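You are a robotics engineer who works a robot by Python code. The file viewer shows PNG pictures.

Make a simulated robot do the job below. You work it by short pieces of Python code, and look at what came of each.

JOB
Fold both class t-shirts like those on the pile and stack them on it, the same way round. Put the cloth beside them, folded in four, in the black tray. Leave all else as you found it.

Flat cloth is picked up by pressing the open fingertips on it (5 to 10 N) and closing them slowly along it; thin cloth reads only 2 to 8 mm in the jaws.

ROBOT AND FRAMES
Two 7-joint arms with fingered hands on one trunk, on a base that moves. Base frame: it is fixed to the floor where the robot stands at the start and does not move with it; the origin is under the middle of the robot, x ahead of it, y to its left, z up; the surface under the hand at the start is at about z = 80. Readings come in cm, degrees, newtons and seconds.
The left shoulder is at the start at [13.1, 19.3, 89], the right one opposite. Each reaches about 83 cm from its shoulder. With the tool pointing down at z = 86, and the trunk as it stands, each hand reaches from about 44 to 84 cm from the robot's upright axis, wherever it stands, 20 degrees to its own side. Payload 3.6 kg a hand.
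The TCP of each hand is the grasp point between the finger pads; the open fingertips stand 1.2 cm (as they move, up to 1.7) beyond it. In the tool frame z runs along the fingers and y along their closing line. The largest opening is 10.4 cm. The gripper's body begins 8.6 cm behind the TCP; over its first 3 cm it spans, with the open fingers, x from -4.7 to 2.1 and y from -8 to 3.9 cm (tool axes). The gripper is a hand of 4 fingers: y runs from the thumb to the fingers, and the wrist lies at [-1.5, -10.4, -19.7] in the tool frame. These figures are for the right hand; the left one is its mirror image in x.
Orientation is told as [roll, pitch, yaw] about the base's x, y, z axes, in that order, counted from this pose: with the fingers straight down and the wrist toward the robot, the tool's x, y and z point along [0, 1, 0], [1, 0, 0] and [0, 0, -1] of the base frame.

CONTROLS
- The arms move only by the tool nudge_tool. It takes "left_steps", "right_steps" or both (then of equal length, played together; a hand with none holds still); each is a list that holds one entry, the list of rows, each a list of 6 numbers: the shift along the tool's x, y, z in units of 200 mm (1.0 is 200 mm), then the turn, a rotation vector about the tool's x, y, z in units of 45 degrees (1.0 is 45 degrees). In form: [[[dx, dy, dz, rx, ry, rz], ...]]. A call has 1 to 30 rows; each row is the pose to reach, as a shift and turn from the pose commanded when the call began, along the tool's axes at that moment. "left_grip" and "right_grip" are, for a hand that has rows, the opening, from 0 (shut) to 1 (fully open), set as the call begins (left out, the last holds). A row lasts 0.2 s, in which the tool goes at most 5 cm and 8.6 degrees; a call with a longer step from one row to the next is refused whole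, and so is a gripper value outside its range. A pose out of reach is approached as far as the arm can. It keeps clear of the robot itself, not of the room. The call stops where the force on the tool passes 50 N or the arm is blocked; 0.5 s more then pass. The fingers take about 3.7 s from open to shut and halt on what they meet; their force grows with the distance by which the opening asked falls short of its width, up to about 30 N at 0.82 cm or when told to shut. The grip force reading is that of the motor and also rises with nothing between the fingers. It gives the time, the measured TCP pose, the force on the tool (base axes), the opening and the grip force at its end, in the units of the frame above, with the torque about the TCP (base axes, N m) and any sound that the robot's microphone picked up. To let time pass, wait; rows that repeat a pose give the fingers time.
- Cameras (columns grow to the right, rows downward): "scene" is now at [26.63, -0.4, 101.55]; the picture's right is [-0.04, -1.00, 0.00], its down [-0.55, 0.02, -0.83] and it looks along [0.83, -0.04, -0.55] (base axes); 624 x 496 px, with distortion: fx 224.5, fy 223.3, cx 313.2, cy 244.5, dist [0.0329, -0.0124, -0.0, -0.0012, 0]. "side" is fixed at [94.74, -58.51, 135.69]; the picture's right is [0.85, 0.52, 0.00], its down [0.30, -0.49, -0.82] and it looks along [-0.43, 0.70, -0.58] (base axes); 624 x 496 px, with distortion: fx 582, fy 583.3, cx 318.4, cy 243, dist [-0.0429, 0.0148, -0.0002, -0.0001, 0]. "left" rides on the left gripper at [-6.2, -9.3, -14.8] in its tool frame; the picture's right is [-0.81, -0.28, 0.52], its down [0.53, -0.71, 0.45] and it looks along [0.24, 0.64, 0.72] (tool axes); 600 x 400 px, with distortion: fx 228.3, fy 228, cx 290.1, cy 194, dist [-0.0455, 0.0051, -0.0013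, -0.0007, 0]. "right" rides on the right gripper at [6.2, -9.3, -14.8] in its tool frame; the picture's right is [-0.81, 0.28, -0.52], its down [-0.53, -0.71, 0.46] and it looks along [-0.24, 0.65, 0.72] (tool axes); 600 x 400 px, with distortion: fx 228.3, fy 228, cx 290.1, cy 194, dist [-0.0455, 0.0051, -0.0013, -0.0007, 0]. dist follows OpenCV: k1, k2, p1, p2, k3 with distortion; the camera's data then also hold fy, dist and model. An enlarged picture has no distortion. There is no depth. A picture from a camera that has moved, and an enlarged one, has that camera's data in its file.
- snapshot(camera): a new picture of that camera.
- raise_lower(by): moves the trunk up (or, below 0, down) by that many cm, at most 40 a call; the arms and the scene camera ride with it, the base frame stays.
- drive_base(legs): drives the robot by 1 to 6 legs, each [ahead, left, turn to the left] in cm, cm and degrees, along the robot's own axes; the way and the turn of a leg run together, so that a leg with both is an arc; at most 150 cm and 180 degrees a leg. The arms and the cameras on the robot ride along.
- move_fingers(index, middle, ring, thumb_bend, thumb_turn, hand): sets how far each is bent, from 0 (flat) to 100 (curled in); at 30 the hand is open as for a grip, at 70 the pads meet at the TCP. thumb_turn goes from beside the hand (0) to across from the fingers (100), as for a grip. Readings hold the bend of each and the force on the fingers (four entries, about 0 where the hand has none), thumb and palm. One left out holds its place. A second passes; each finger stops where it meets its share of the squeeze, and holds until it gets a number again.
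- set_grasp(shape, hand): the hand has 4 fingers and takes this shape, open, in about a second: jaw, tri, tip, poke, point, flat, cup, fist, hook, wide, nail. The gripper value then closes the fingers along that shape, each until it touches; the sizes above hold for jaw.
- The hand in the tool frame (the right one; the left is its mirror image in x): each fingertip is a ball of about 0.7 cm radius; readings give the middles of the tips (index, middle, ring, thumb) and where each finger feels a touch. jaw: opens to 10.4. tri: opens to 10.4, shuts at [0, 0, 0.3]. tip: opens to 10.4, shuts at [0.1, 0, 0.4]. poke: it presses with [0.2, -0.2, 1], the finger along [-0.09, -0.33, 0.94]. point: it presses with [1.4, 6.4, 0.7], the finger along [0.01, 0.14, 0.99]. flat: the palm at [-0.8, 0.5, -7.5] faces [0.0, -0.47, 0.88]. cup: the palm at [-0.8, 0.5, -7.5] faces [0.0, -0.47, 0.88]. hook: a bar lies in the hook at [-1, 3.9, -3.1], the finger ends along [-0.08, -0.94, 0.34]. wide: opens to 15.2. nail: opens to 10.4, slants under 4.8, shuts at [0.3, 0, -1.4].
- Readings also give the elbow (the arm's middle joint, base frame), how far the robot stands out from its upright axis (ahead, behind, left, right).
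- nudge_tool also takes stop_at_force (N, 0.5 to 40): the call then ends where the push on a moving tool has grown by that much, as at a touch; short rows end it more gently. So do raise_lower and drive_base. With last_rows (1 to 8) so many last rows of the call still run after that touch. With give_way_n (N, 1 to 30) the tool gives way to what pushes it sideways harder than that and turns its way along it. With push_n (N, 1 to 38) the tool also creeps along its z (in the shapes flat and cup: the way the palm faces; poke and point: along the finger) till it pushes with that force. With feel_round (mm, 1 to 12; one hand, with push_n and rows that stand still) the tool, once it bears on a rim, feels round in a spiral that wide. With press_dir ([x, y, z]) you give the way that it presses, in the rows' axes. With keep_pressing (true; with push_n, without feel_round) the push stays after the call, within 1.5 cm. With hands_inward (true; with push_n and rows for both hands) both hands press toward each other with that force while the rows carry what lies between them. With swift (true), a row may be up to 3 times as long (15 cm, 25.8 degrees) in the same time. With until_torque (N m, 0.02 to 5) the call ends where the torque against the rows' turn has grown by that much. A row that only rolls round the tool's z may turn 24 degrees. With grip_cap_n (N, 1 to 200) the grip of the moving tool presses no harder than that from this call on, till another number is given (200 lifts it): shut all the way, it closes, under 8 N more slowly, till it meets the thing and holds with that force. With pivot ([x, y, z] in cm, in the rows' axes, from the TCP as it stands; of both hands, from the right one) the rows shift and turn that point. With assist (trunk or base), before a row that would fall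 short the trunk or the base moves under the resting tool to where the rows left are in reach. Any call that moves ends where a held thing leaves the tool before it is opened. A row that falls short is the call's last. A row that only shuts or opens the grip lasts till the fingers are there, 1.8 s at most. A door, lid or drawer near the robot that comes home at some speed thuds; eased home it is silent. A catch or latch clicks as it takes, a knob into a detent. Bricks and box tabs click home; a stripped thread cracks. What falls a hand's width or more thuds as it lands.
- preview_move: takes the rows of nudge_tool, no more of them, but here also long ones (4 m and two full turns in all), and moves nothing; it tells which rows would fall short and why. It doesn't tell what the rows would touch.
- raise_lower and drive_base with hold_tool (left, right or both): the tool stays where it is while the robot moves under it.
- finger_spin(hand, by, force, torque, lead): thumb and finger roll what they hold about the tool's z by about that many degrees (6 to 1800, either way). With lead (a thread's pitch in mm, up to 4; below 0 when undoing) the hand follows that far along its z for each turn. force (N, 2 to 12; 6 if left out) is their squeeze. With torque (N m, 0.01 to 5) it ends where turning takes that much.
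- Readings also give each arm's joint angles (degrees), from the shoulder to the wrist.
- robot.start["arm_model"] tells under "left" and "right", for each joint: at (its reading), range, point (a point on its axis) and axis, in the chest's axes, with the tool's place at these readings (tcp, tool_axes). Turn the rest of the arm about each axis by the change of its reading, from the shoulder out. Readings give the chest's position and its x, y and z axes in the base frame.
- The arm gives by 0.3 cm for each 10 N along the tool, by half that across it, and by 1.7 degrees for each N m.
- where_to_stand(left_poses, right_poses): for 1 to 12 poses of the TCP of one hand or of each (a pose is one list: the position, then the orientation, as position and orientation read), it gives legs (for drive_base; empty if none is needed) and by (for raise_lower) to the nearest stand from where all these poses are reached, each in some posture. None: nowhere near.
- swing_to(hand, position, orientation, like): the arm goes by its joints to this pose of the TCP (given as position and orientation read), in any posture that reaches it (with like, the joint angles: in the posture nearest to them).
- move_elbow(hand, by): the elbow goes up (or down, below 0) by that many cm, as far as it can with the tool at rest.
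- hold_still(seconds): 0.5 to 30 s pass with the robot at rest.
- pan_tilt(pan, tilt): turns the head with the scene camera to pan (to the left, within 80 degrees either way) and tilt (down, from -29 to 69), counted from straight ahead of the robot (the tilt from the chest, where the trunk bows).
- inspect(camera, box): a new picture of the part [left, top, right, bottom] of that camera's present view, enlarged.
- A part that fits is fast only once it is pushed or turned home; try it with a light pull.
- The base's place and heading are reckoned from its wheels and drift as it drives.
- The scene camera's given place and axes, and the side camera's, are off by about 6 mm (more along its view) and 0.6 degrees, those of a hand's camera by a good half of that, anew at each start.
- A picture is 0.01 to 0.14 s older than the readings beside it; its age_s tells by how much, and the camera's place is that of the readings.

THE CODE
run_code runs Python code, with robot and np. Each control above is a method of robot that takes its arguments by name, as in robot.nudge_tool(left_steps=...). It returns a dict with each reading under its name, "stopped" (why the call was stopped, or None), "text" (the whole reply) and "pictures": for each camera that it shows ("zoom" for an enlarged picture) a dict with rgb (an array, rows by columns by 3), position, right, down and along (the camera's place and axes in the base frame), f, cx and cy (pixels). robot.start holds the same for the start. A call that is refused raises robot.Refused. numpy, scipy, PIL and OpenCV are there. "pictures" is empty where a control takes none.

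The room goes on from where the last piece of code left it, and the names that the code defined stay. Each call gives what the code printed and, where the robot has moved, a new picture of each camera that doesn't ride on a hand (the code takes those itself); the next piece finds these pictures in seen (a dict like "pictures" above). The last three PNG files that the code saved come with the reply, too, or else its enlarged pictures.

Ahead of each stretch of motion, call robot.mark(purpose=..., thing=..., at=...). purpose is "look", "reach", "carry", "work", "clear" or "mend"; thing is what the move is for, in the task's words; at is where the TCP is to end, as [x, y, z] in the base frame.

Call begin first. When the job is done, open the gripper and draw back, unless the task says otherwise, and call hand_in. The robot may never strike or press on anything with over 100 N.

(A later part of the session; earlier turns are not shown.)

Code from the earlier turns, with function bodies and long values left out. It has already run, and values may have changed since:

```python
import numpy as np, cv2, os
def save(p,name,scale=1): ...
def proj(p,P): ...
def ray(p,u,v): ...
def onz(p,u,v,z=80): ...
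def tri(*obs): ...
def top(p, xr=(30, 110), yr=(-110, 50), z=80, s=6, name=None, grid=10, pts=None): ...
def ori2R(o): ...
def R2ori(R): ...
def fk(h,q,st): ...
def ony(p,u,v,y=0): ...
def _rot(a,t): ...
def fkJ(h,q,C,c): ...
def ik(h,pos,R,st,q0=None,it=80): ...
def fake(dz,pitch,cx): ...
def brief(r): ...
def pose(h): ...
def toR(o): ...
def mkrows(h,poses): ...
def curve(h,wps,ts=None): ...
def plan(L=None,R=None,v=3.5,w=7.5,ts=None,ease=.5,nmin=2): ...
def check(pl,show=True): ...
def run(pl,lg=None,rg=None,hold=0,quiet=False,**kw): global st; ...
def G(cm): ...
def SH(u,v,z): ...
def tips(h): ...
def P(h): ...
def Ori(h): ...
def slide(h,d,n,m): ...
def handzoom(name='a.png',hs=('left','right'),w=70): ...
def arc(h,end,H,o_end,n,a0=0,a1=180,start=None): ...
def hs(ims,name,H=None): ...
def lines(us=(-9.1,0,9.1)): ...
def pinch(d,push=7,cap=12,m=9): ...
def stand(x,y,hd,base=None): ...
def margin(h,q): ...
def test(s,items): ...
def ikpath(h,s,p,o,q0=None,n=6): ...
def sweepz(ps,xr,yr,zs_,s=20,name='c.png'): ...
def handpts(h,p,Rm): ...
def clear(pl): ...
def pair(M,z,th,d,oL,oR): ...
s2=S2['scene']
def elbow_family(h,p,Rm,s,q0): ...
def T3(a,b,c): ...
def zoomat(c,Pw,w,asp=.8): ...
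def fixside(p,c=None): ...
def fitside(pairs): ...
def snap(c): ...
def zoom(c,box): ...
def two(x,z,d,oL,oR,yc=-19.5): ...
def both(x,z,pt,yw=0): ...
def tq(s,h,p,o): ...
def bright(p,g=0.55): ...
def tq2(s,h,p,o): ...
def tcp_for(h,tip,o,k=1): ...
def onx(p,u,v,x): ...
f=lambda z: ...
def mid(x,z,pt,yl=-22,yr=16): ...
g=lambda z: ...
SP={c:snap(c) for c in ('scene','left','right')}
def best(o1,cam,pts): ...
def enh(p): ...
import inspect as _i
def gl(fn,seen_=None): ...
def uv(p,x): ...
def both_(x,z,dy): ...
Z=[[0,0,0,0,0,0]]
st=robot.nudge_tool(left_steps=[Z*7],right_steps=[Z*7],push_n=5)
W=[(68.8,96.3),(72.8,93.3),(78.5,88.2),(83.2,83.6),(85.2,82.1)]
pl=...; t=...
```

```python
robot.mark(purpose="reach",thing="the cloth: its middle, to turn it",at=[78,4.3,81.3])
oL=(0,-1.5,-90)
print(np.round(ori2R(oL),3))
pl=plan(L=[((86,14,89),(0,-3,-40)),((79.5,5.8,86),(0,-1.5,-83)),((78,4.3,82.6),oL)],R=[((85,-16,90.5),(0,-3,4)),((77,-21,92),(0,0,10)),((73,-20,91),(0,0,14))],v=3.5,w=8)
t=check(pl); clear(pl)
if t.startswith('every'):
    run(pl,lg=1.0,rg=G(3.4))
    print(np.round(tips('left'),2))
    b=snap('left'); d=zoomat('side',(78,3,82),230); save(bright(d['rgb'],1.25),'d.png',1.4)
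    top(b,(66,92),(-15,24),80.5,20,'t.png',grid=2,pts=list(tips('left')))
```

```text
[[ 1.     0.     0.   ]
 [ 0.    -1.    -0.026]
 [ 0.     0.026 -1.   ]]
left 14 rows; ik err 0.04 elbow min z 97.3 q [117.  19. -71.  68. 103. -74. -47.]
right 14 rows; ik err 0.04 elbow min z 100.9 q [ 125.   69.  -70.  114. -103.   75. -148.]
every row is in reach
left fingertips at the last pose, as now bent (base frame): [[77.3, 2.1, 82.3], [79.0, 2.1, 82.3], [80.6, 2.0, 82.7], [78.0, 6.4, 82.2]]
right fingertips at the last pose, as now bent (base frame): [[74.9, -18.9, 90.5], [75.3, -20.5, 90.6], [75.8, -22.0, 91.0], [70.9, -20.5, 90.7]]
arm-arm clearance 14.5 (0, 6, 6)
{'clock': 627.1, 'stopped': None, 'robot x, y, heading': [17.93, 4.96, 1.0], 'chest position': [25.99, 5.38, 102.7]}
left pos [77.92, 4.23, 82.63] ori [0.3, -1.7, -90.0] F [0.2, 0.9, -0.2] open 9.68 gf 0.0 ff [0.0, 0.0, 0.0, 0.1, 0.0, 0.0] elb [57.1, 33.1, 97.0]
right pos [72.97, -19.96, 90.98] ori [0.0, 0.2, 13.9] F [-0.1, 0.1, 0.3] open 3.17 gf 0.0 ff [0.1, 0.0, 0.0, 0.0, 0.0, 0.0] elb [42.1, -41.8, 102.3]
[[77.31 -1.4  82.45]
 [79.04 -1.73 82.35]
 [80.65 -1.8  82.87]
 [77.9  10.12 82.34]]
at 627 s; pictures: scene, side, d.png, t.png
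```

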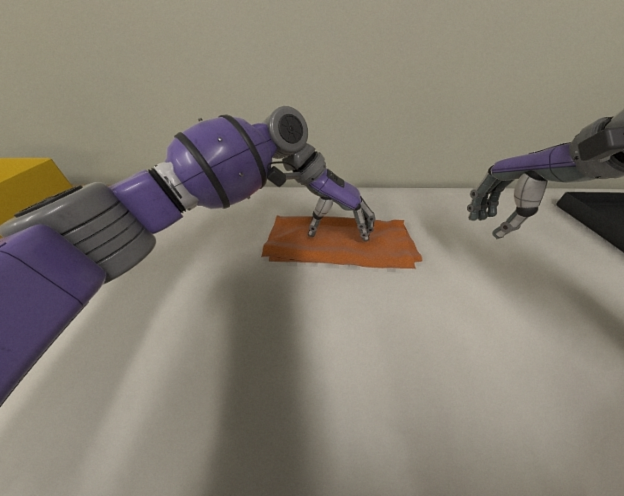

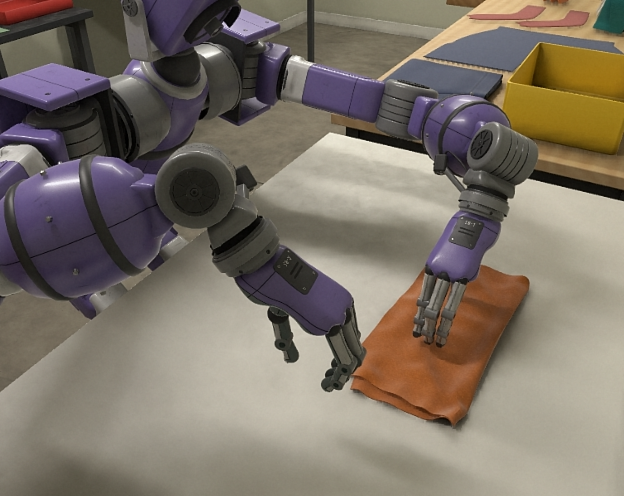

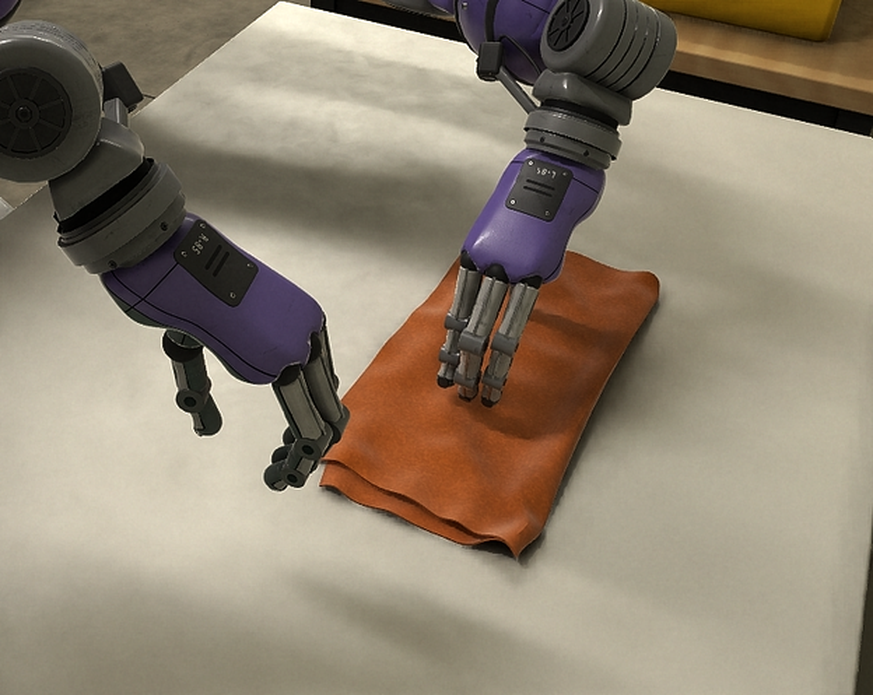

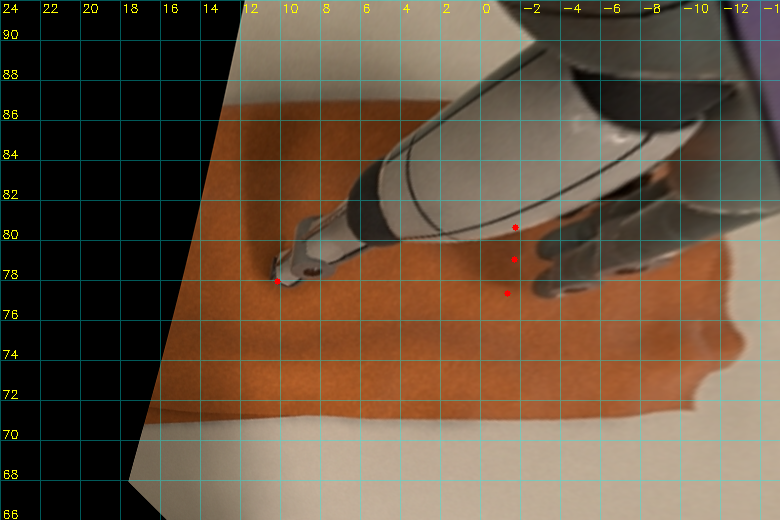

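```python
robot.mark(purpose="work",thing="the cloth: turn it a quarter turn on the table",at=[73.5,4.5,81.2])
run(plan(L=[((78,4.3,81.5),oL)],v=1.0),quiet=True)
st=robot.nudge_tool(left_steps=[Z*4],push_n=5); print(st['left_ft_force'],st['left_moment'],np.round(tips('left'),2))
z0=P('left')[2]-0.1
pl=plan(L=[((76.3,4.4,z0),(0,-1.5,-55))],v=2,w=6)
run(pl,push_n=5); print(st['left_moment'],np.round(tips('left'),2))
a=zoomat('scene',(76,5,82),190); d=zoomat('side',(77,3,82),250); save(bright(d['rgb'],1.25),'d.png',1.4); save(bright(a['rgb'],1.4),'a.png',1.4)
```

```text
[-0.1, 0.2, 5.5] [0.09, -0.01, 0.01] [[77.45 -1.36 80.94]
 [79.18 -1.69 80.82]
 [80.79 -1.75 81.33]
 [78.02 10.24 80.83]]
{'clock': 631.3, 'stopped': None, 'robot x, y, heading': [17.93, 4.96, 1.0], 'chest position': [25.97, 5.37, 102.7]}
left pos [76.35, 4.44, 81.12] ori [0.1, -1.3, -55.2] F [1.1, 0.3, 5.4] open 9.28 gf 0.0 ff [0.0, 0.0, 0.1, 0.0, 0.0, 0.1] elb [55.1, 37.8, 96.2]
right pos [72.98, -19.97, 91.01] ori [-0.1, 0.1, 13.9] F [-0.1, 0.1, 0.3] open 3.17 gf 0.1 ff [0.0, 0.1, 0.1, 0.0, 0.0, 0.0] elb [42.2, -41.8, 102.3]
[-0.04, 0.02, -0.09] [[79.13 -0.52 81.03]
 [80.67  0.19 80.8 ]
 [82.03  1.05 81.31]
 [73.09  8.93 80.86]]
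at 632 s; pictures: scene, side, d.png, a.png
```

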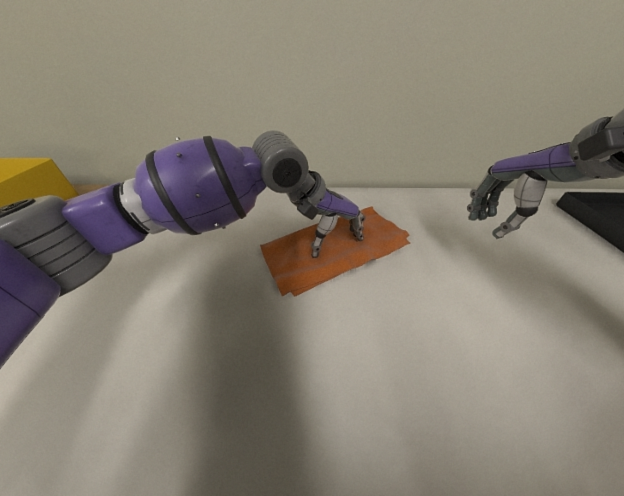

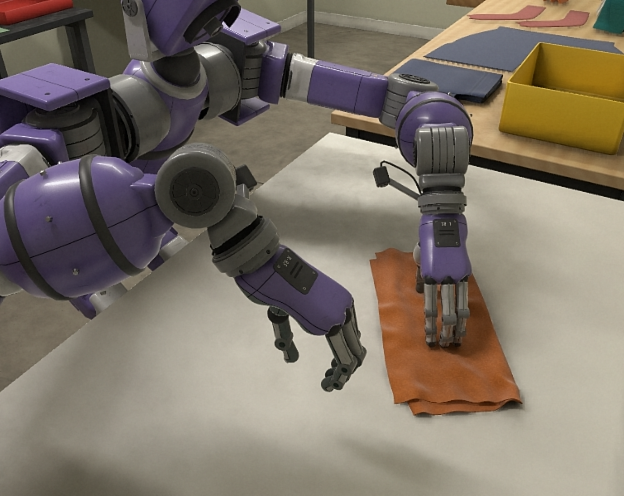

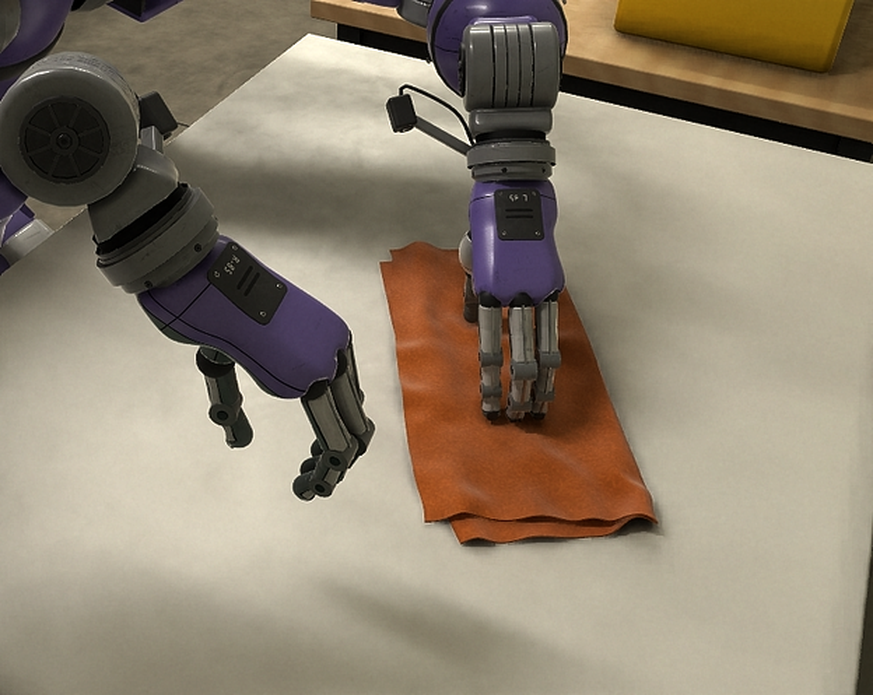

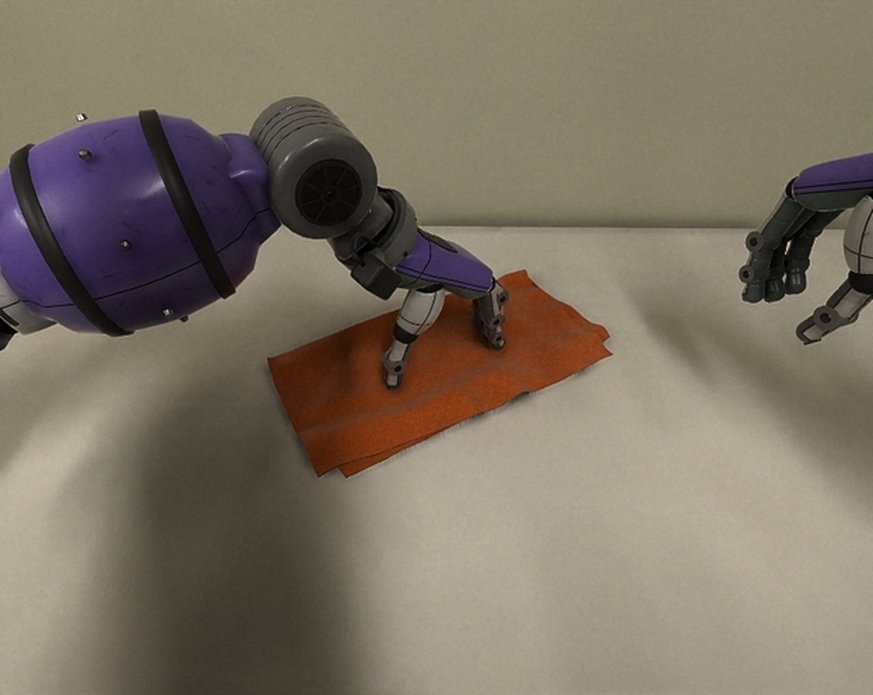

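```python
z0=P('left')[2]-0.08
pl=plan(L=[((73.6,4.6,z0),(0,-1.5,2))],v=2,w=6)
t=check(pl); clear(pl)
if t.startswith('every'):
    run(pl,push_n=5); print(st['left_moment'],np.round(tips('left'),2))
    a=zoomat('scene',(72,5,82),190); d=zoomat('side',(74,3,82),260); c=snap('right'); b=snap('left')
    save(bright(d['rgb'],1.25),'d.png',1.4)
    ims=[np.array(top(p_,(54,94),(-9,17),80.5,17,None,grid=2)) for p_ in (a,c,b)]
    hs(ims,'t.png',680)
```

```text
left 12 rows; ik err 0.04 elbow min z 96.2 q [116.  21. -79. 108.  43. -95.  81.]
every row is in reach
left fingertips at the last pose, as now bent (base frame): [[79.2, 4.2, 80.6], [79.4, 5.9, 80.5], [79.4, 7.5, 80.9], [67.9, 4.3, 80.4]]
arm-arm clearance 12.8 (11, 6, 6)
{'clock': 636.5, 'stopped': None, 'robot x, y, heading': [17.93, 4.96, 1.0], 'chest position': [25.97, 5.37, 102.7]}
left pos [73.6, 4.62, 81.14] ori [-0.2, -1.6, 1.6] F [1.1, 0.7, 5.7] open 9.31 gf 0.0 ff [0.1, 0.0, 0.1, 0.0, 0.0, 0.0] elb [56.5, 33.7, 95.1]
right pos [72.98, -19.97, 91.01] ori [-0.1, 0.1, 13.9] F [-0.2, 0.1, 0.3] open 3.17 gf 0.2 ff [0.0, 0.0, 0.2, 0.0, 0.0, 0.0] elb [42.2, -41.8, 102.3]
[0.0, 0.19, -0.11] [[79.28  4.23 81.08]
 [79.53  5.9  80.84]
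 [79.55  7.52 81.35]
 [68.06  4.35 80.86]]
at 637 s; pictures: scene, side, d.png, t.png
```

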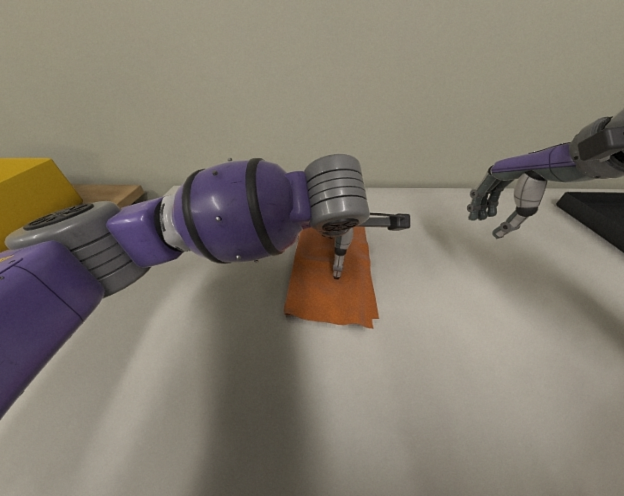

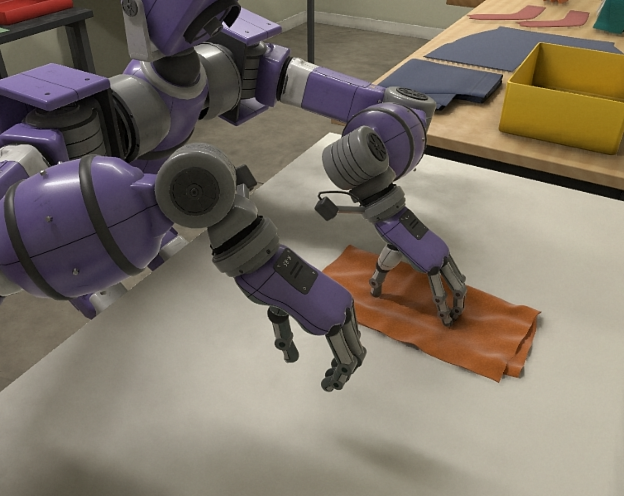

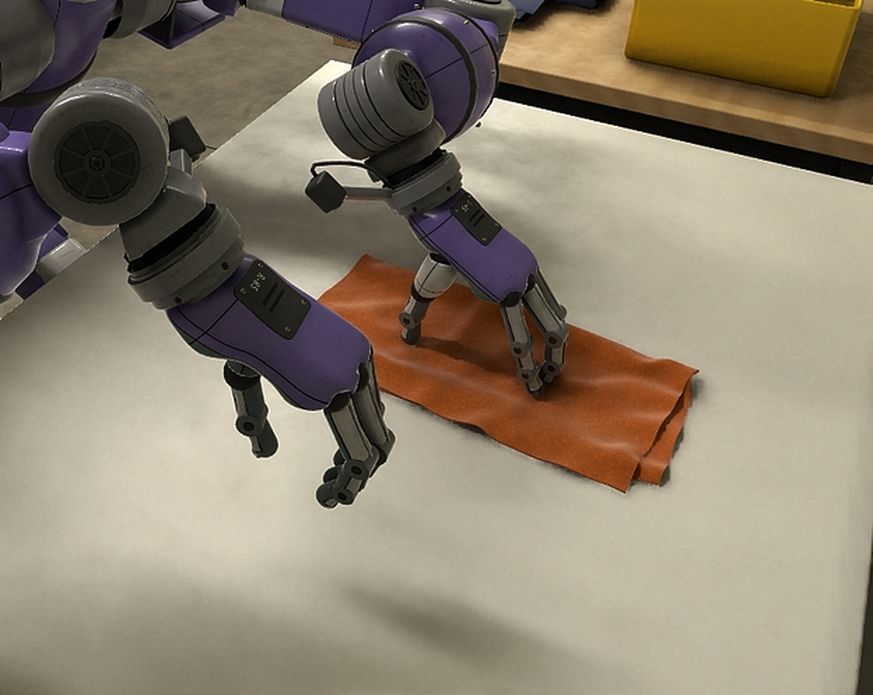

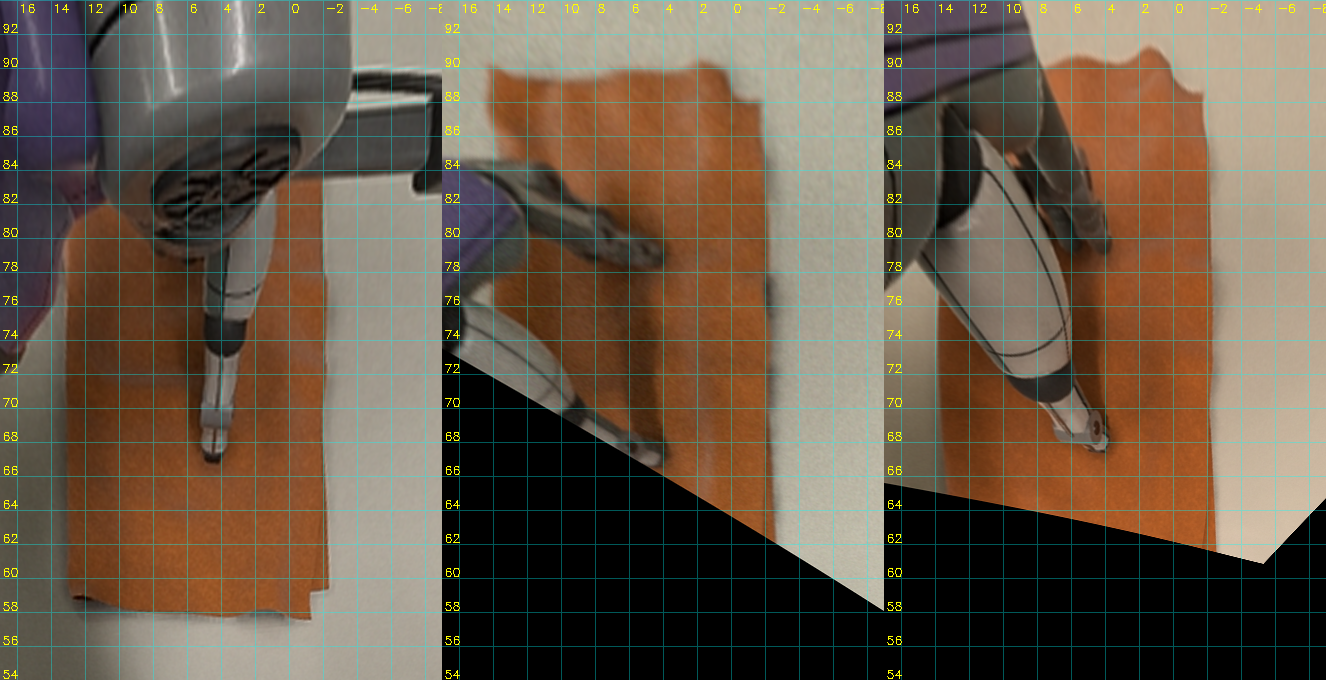

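```python
for yl,yr,yL,yR in [(-16,16,11.4,0.2),(-20,20,11.4,0.2),(-23,22,11.4,0.2)]:
    pl=plan(L=[((73.6,4.8,83.2),(0,-1,0)),((73.9,9.5,85),(0,0,yl*0.8)),((74,yL,84),(0,0,yl)),((74,yL,82.0),(0,0,yl))],
        R=[((73.2,-18,90),(0,0,15)),((73.8,-7,87),(0,0,yr)),((74,yR-0.3,84.2),(0,0,yr)),((74,yR,82.0),(0,0,yr))],v=3.0,w=7)
    t=check(pl,show=False); print(yl,yr,t[:200]); clear(pl)
```

```text
-16 16 every row is in reach
left fingertips at the last pose, as now bent (base frame): [[79.2, 9.3, 81.4], [79.9, 10.8, 81.3], [80.4, 12.3, 81.7], [68.5, 12.8, 81.6]]
right fingertips at the last pose, as 
arm-arm clearance -0.4 (10, 6, 6)
-20 20 every row is in reach
left fingertips at the last pose, as now bent (base frame): [[79.0, 8.9, 81.4], [79.8, 10.4, 81.3], [80.4, 11.9, 81.7], [68.6, 13.2, 81.6]]
right fingertips at the last pose, as 
arm-arm clearance 1.1 (10, 6, 6)
-23 22 every row is in reach
left fingertips at the last pose, as now bent (base frame): [[78.9, 8.6, 81.4], [79.7, 10.1, 81.3], [80.5, 11.5, 81.7], [68.7, 13.4, 81.6]]
right fingertips at the last pose, as 
arm-arm clearance 2.1 (10, 6, 6)
at 639 s; pictures: scene, side
```

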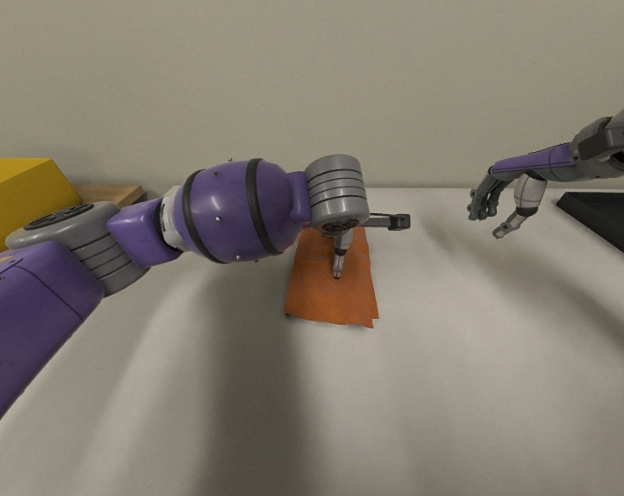

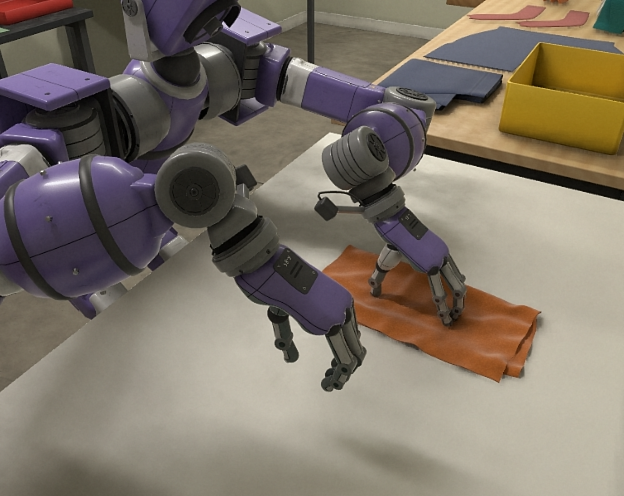

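```python
robot.mark(purpose="reach",thing="the cloth: both ends of its middle line",at=[74,11.5,81.3])
oL=(0,0,-21); oR=(0,0,21)
run(plan(L=[((73.6,4.7,83.4),(0,-1,1))],R=[((73.1,-18.5,90.3),(0,0,15))],v=2.0),quiet=True)
pl=plan(L=[((73.9,9.5,85),(0,0,-16)),((74,11.5,84),oL),((74,11.5,82.1),oL)],
        R=[((73.8,-7,87),oR),((74,-0.1,84.2),oR),((74,0.3,82.1),oR)],v=2.0,w=5)
t=check(pl); clear(pl)
if t.startswith('every'):
    run(pl,lg=G(3.7),rg=G(3.7))
    print(np.round(tips('left'),1),np.round(tips('right'),1))
    d=zoomat('side',(74,4,82),200); c=snap('right'); b=snap('left')
    save(bright(d['rgb'],1.25),'d.png',1.4)
    ims=[np.array(top(p_,(62,94),(-7,17),80.5,20,None,grid=2,pts=list(tips('left'))+list(tips('right')))) for p_ in (b,c)]
    hs(ims,'t.png',640)
```

```text
left 16 rows; ik err 0.03 elbow min z 95.5 q [112.  38. -71. 112.  55. -79.  49.]
right 16 rows; ik err 0.04 elbow min z 98.7 q [ 120.   41.  -80.  113. -123.   74. -125.]
every row is in reach
left fingertips at the last pose, as now bent (base frame): [[79.1, 8.9, 81.8], [79.9, 10.4, 81.7], [80.6, 11.9, 82.1], [68.4, 13.6, 81.9]]
right fingertips at the last pose, as now bent (base frame): [[76.0, 1.7, 81.6], [76.6, 0.1, 81.7], [77.3, -1.4, 82.1], [71.6, -0.6, 81.8]]
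arm-arm clearance 1.5 (15, 6, 6)
{'clock': 643.8, 'stopped': None, 'robot x, y, heading': [17.93, 4.96, 1.0], 'chest position': [26.03, 5.38, 102.62]}
left pos [74.0, 11.52, 82.1] ori [0.2, 0.1, -20.6] F [0.2, 0.7, 0.0] open 3.76 gf 0.0 ff [0.1, 0.1, 0.0, 0.0, 0.0, 0.0] elb [52.6, 42.0, 95.4]
right pos [73.93, 0.34, 82.08] ori [0.0, 0.0, 21.0] F [-0.1, 0.2, 0.4] open 3.72 gf 0.1 ff [0.0, 0.0, 0.0, 0.0, 0.1, 0.0] elb [53.8, -31.4, 98.5]
[[76.1 10.  81.7]
 [76.8 11.6 81.6]
 [77.4 13.1 82.1]
 [71.6 12.4 81.8]] [[76.1  1.8 81.7]
 [76.7  0.2 81.6]
 [77.4 -1.3 82. ]
 [71.4 -0.6 81.7]]
at 644 s; pictures: scene, side, d.png, t.png
```

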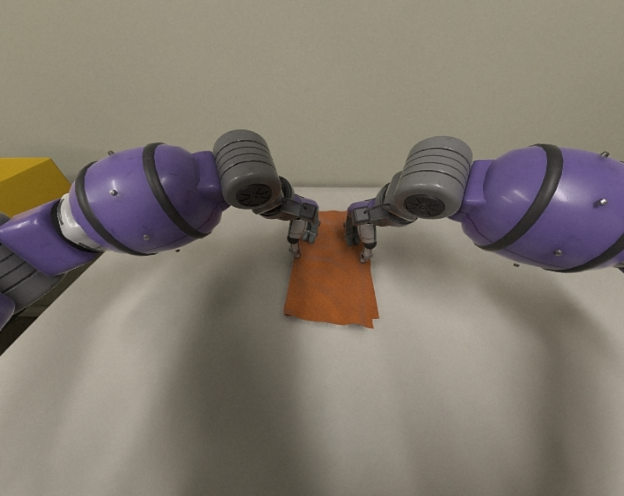

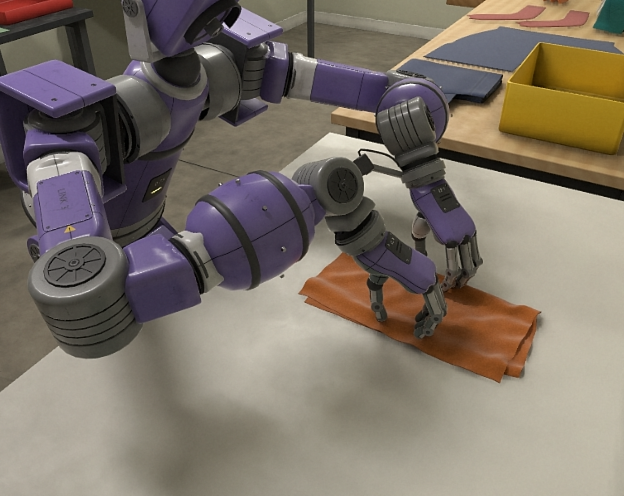

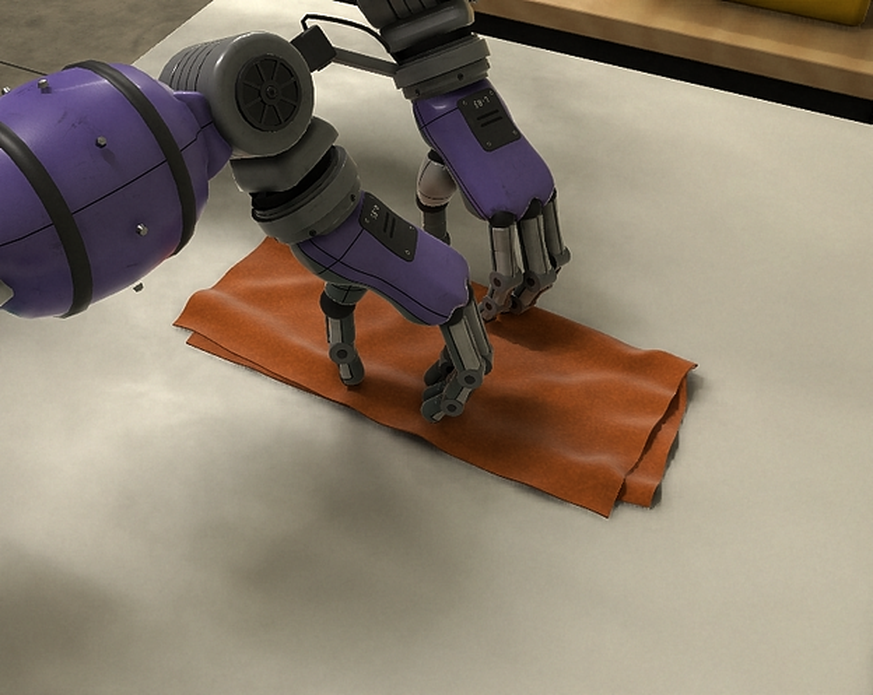

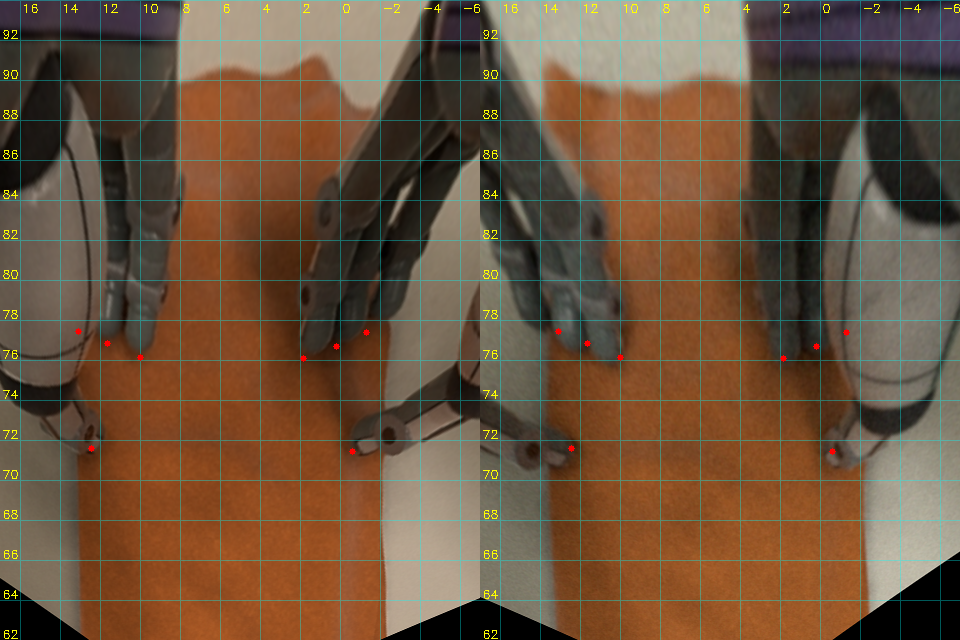

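```python
run(plan(L=[((74.0,11.25,81.7),oL)],R=[((74.0,0.05,81.7),oR)],v=1.0),quiet=True)
pinch({'left':0.0,'right':0.0},push=7,cap=12,m=9)
robot.mark(purpose="work",thing="the cloth: second fold, by lifting its middle line",at=[74,11.3,103])
run(plan(L=[((74.0,11.3,86),oL)],R=[((74.0,0.0,86),oR)],v=1.6))
d=zoomat('side',(74,2,83),170); a=zoomat('scene',(72,5,83),130); c=zoomat('right',(72,5,83),260); b=zoomat('left',(72,5,83),260)
save(bright(d['rgb'],1.3),'d.png',1.5); save(bright(a['rgb'],1.4),'a.png',1.2); hs([bright(b['rgb'],1.3),bright(c['rgb'],1.4)],'b.png',460)
```

```text
left down [74.02 11.21 81.28] [0.2, 0.7, 7.2] [[76.1, 9.7, 80.9], [76.8, 11.3, 80.8], [77.4, 12.8, 81.4], [71.6, 12.1, 80.9]]
right down [ 7.405e+01 -1.000e-02  8.138e+01] [0.3, -0.4, 7.2] [[76.2, 1.5, 81.0], [76.8, -0.2, 80.9], [77.5, -1.7, 81.4], [71.5, -1.0, 81.0]]
{'clock': 649.9, 'stopped': None, 'robot x, y, heading': [17.93, 4.96, 1.0], 'chest position': [25.94, 5.36, 102.63]}
left pos [73.95, 11.12, 81.37] ori [-0.2, -0.2, -21.3] F [1.0, -2.7, 6.4] open 0.0 gf 12.3 ff [0.0, 0.1, 0.0, 0.0, 0.1, 0.0] elb [52.6, 41.9, 94.9]
right pos [74.04, 0.11, 81.51] ori [0.1, -0.6, 21.1] F [-0.3, 2.1, 7.2] open 0.0 gf 11.7 ff [0.1, 0.0, 0.0, 0.0, 0.0, 0.1] elb [53.6, -31.7, 98.1]
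left [[-0.54, 0.54, 0.49], [1.12, 0.75, 0.37], [2.73, 0.07, 0.14], [0.09, -0.76, 0.42]]
right [[0.58, 0.65, 0.43], [-1.04, 0.35, 0.51], [-2.81, 0.0, 0.0], [0.12, -1.0, 0.38]]
{'clock': 651.1, 'stopped': None, 'robot x, y, heading': [17.93, 4.96, 1.0], 'chest position': [26.02, 5.37, 102.62]}
left pos [73.95, 11.28, 85.49] ori [-0.3, 0.2, -21.3] F [0.2, -3.0, 0.3] open 0.0 gf 12.3 ff [0.0, 0.1, 0.1, 0.0, 0.1, 0.0] elb [53.1, 41.6, 96.8]
right pos [73.91, 0.02, 85.58] ori [-0.1, 0.3, 21.2] F [-0.1, 4.0, 0.0] open 0.0 gf 12.5 ff [0.0, 0.0, 0.0, 0.0, 0.1, 0.1] elb [53.9, -31.4, 100.2]
at 651 s; pictures: scene, side, d.png, a.png, b.png
```

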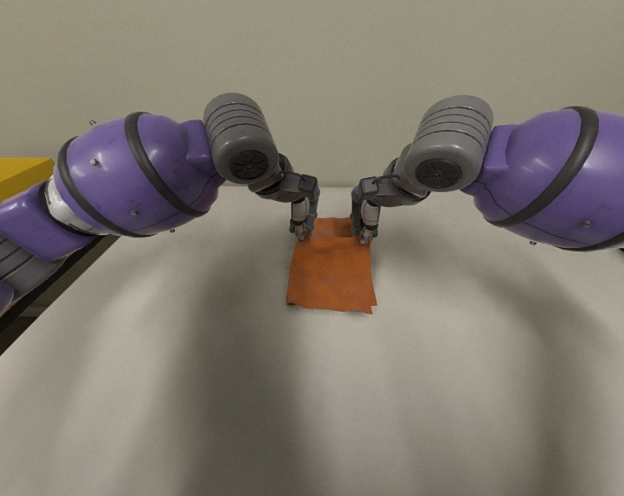

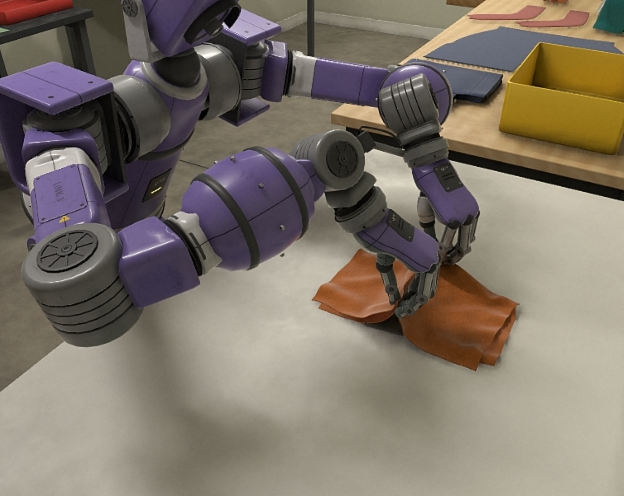

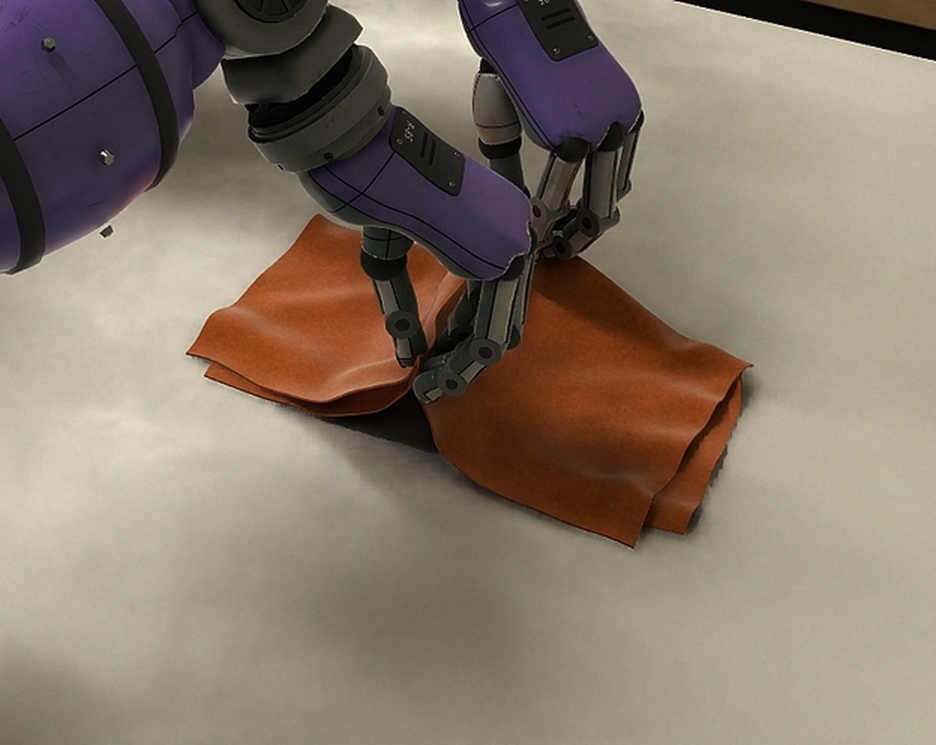

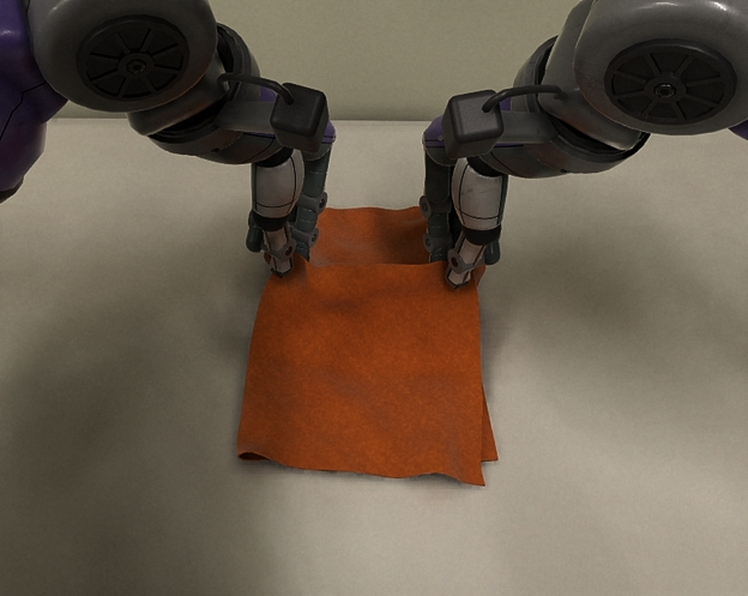

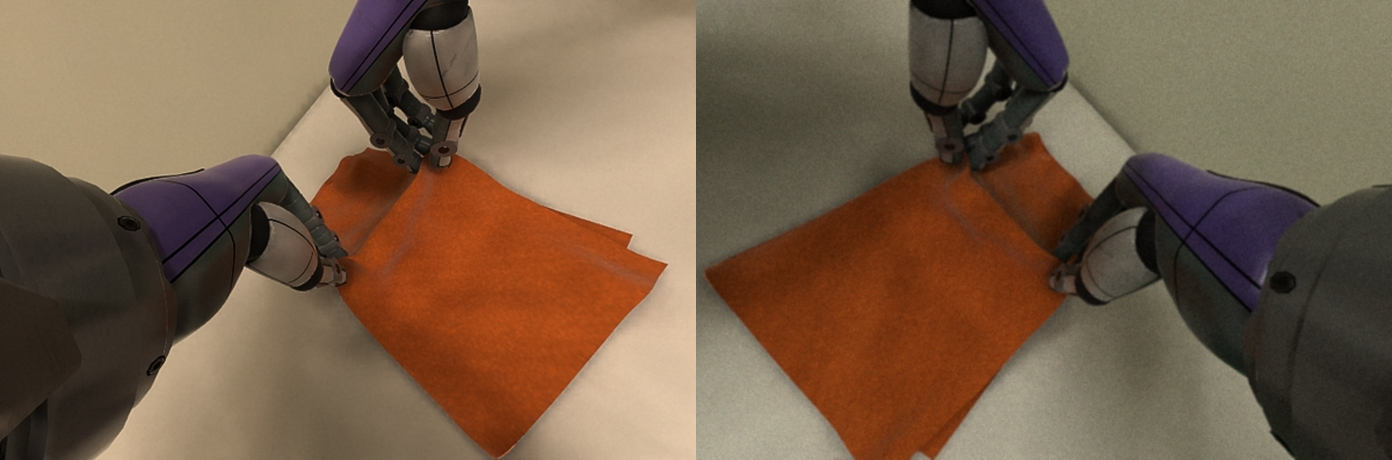

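```python
robot.mark(purpose="work",thing="the cloth: second fold, by lifting its middle line",at=[82,11.1,103])
pl=plan(L=[((74.0,11.15,92),oL),((76,11.15,99),(0,-2,-21)),((82,11.15,103),(0,-5,-21))],R=[((74.0,0.15,92),oR),((76,0.15,99),(0,-2,21)),((82,0.15,103),(0,-5,21))],v=2.6)
t=check(pl); clear(pl)
if t.startswith('every'):
    run(pl,hold=1)
    d=zoomat('side',(81,3,94),260); a=zoomat('scene',(81,5,94),180)
    hs([bright(a['rgb'],1.4),bright(d['rgb'],1.3)],'d.png',600)
print(st['stands out'],robot.start['stands out'],type(SP), SP.keys() if isinstance(SP,dict) else len(SP))
hs([bright(p_['rgb'],1.3) for p_ in robot.start['pictures'].values()],'s.png',400)
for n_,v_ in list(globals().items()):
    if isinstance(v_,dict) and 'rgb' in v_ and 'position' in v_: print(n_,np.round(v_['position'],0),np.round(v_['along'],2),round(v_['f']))
```

```text
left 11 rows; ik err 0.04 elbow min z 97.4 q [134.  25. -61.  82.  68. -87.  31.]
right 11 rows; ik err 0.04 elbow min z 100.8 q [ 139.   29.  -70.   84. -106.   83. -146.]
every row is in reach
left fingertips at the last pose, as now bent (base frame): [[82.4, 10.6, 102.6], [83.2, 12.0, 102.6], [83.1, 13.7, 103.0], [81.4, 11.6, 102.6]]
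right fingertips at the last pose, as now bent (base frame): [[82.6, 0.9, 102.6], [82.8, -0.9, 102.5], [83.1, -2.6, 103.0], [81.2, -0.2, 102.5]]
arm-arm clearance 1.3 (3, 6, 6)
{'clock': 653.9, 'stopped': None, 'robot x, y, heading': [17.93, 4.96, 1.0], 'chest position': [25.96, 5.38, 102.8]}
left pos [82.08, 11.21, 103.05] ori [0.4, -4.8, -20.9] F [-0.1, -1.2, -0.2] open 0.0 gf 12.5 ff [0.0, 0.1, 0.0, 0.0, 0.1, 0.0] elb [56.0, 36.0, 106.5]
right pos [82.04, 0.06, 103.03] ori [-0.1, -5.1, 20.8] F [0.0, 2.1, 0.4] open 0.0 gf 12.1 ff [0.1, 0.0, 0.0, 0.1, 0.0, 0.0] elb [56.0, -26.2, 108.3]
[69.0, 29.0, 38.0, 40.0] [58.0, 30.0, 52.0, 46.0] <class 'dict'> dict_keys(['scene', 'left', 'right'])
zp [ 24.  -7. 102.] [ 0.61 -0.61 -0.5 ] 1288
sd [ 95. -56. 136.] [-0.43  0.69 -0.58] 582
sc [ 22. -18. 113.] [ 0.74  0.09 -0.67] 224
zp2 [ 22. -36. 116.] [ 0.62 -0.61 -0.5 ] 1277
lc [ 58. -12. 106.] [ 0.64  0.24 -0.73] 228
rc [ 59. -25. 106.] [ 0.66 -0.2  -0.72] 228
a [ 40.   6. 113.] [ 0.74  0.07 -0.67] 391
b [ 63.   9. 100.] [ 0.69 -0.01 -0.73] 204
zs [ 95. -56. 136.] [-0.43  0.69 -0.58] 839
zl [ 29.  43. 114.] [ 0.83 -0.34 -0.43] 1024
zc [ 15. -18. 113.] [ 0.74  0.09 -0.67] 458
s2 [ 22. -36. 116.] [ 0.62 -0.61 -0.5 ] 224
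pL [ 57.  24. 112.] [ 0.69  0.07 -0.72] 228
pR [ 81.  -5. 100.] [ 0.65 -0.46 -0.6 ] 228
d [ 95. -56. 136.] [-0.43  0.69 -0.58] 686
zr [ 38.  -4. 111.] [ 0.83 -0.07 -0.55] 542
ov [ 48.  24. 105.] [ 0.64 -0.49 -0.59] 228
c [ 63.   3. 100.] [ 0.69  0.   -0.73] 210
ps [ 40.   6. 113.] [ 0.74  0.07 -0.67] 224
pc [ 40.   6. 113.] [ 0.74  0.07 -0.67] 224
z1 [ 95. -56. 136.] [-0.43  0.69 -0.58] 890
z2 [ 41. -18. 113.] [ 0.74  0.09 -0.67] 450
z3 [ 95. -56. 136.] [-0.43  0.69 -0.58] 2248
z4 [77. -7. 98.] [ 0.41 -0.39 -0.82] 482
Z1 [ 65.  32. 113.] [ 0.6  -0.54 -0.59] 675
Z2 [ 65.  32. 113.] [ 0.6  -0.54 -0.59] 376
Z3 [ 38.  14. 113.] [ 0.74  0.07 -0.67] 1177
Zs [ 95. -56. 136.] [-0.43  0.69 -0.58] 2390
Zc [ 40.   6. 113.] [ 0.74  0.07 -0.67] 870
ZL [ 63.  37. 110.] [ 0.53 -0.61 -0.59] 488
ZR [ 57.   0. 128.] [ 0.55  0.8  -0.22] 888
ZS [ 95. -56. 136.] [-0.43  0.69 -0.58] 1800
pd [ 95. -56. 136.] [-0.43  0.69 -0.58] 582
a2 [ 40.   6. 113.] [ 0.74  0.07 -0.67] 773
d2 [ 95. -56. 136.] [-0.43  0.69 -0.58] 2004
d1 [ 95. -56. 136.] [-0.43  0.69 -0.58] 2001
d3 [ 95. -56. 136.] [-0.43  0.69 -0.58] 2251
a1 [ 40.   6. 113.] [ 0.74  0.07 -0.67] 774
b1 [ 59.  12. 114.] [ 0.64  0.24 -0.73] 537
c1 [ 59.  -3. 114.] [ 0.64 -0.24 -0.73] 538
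at 654 s; pictures: scene, side, d.png
```

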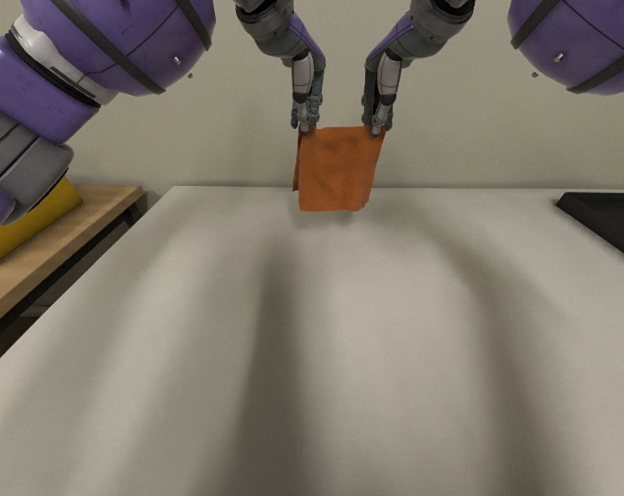

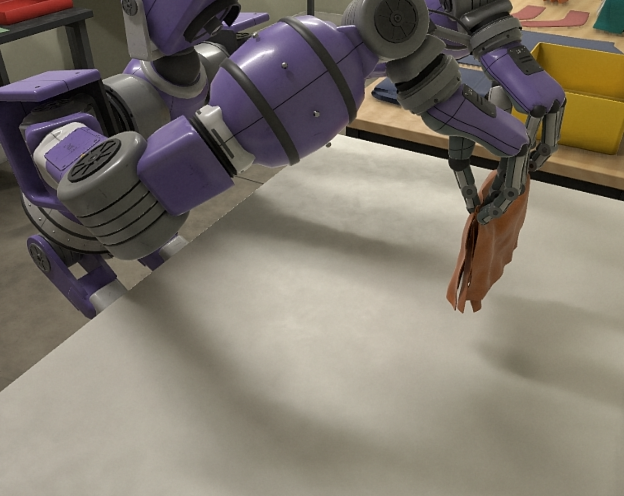

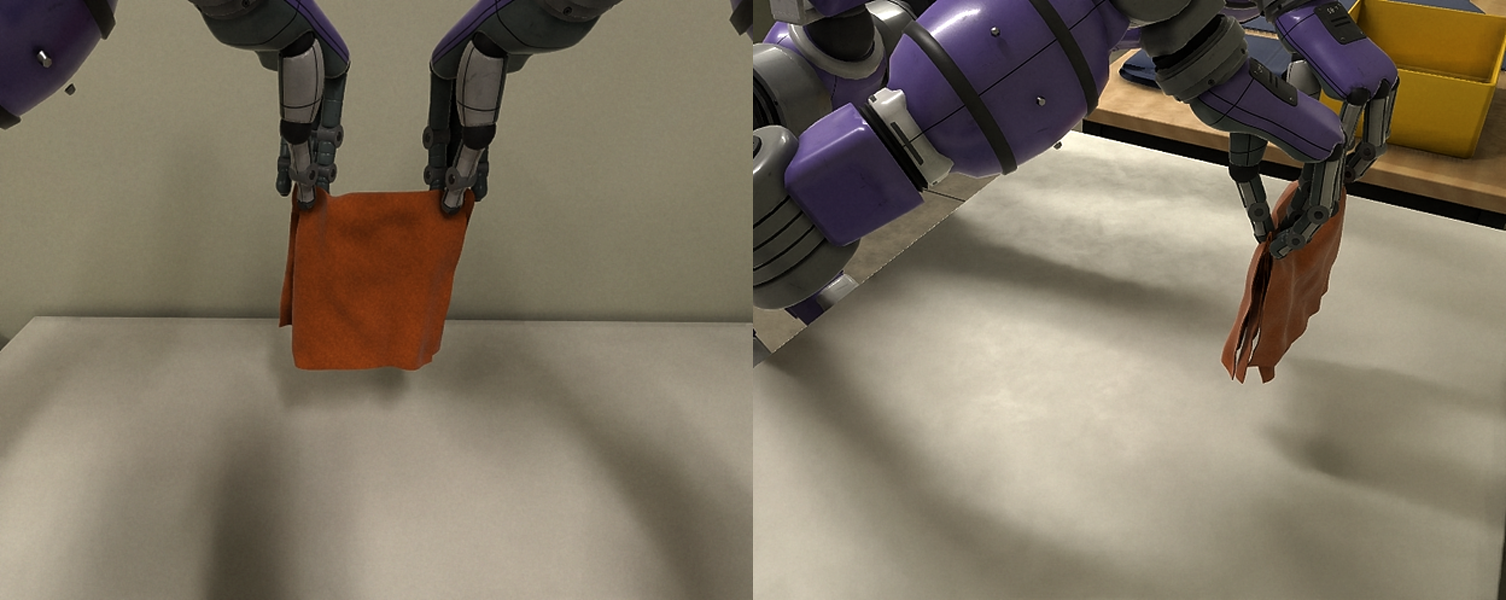

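```python
print(robot.start['pictures'].keys())
save(bright(s2['rgb'],1.5),'s2.png',1.4)
save(bright(SP['scene']['rgb'],1.5),'sp.png',1.4); print(np.round(SP['scene']['position'],1),np.round(SP['scene']['along'],2))
save(bright(robot.start['pictures']['scene']['rgb'],1.5),'s0.png',1.4)
print(st['chest axes'])
```

```text
dict_keys(['scene', 'right', 'left', 'side'])
[ 19.9 -57.  113.2] [ 0.74  0.05 -0.67]
[[0.7975, 0.0163, -0.603], [-0.0205, 0.9998, 0.0], [0.6029, 0.0124, 0.7977]]
at 654 s; pictures: s2.png, sp.png, s0.png
```

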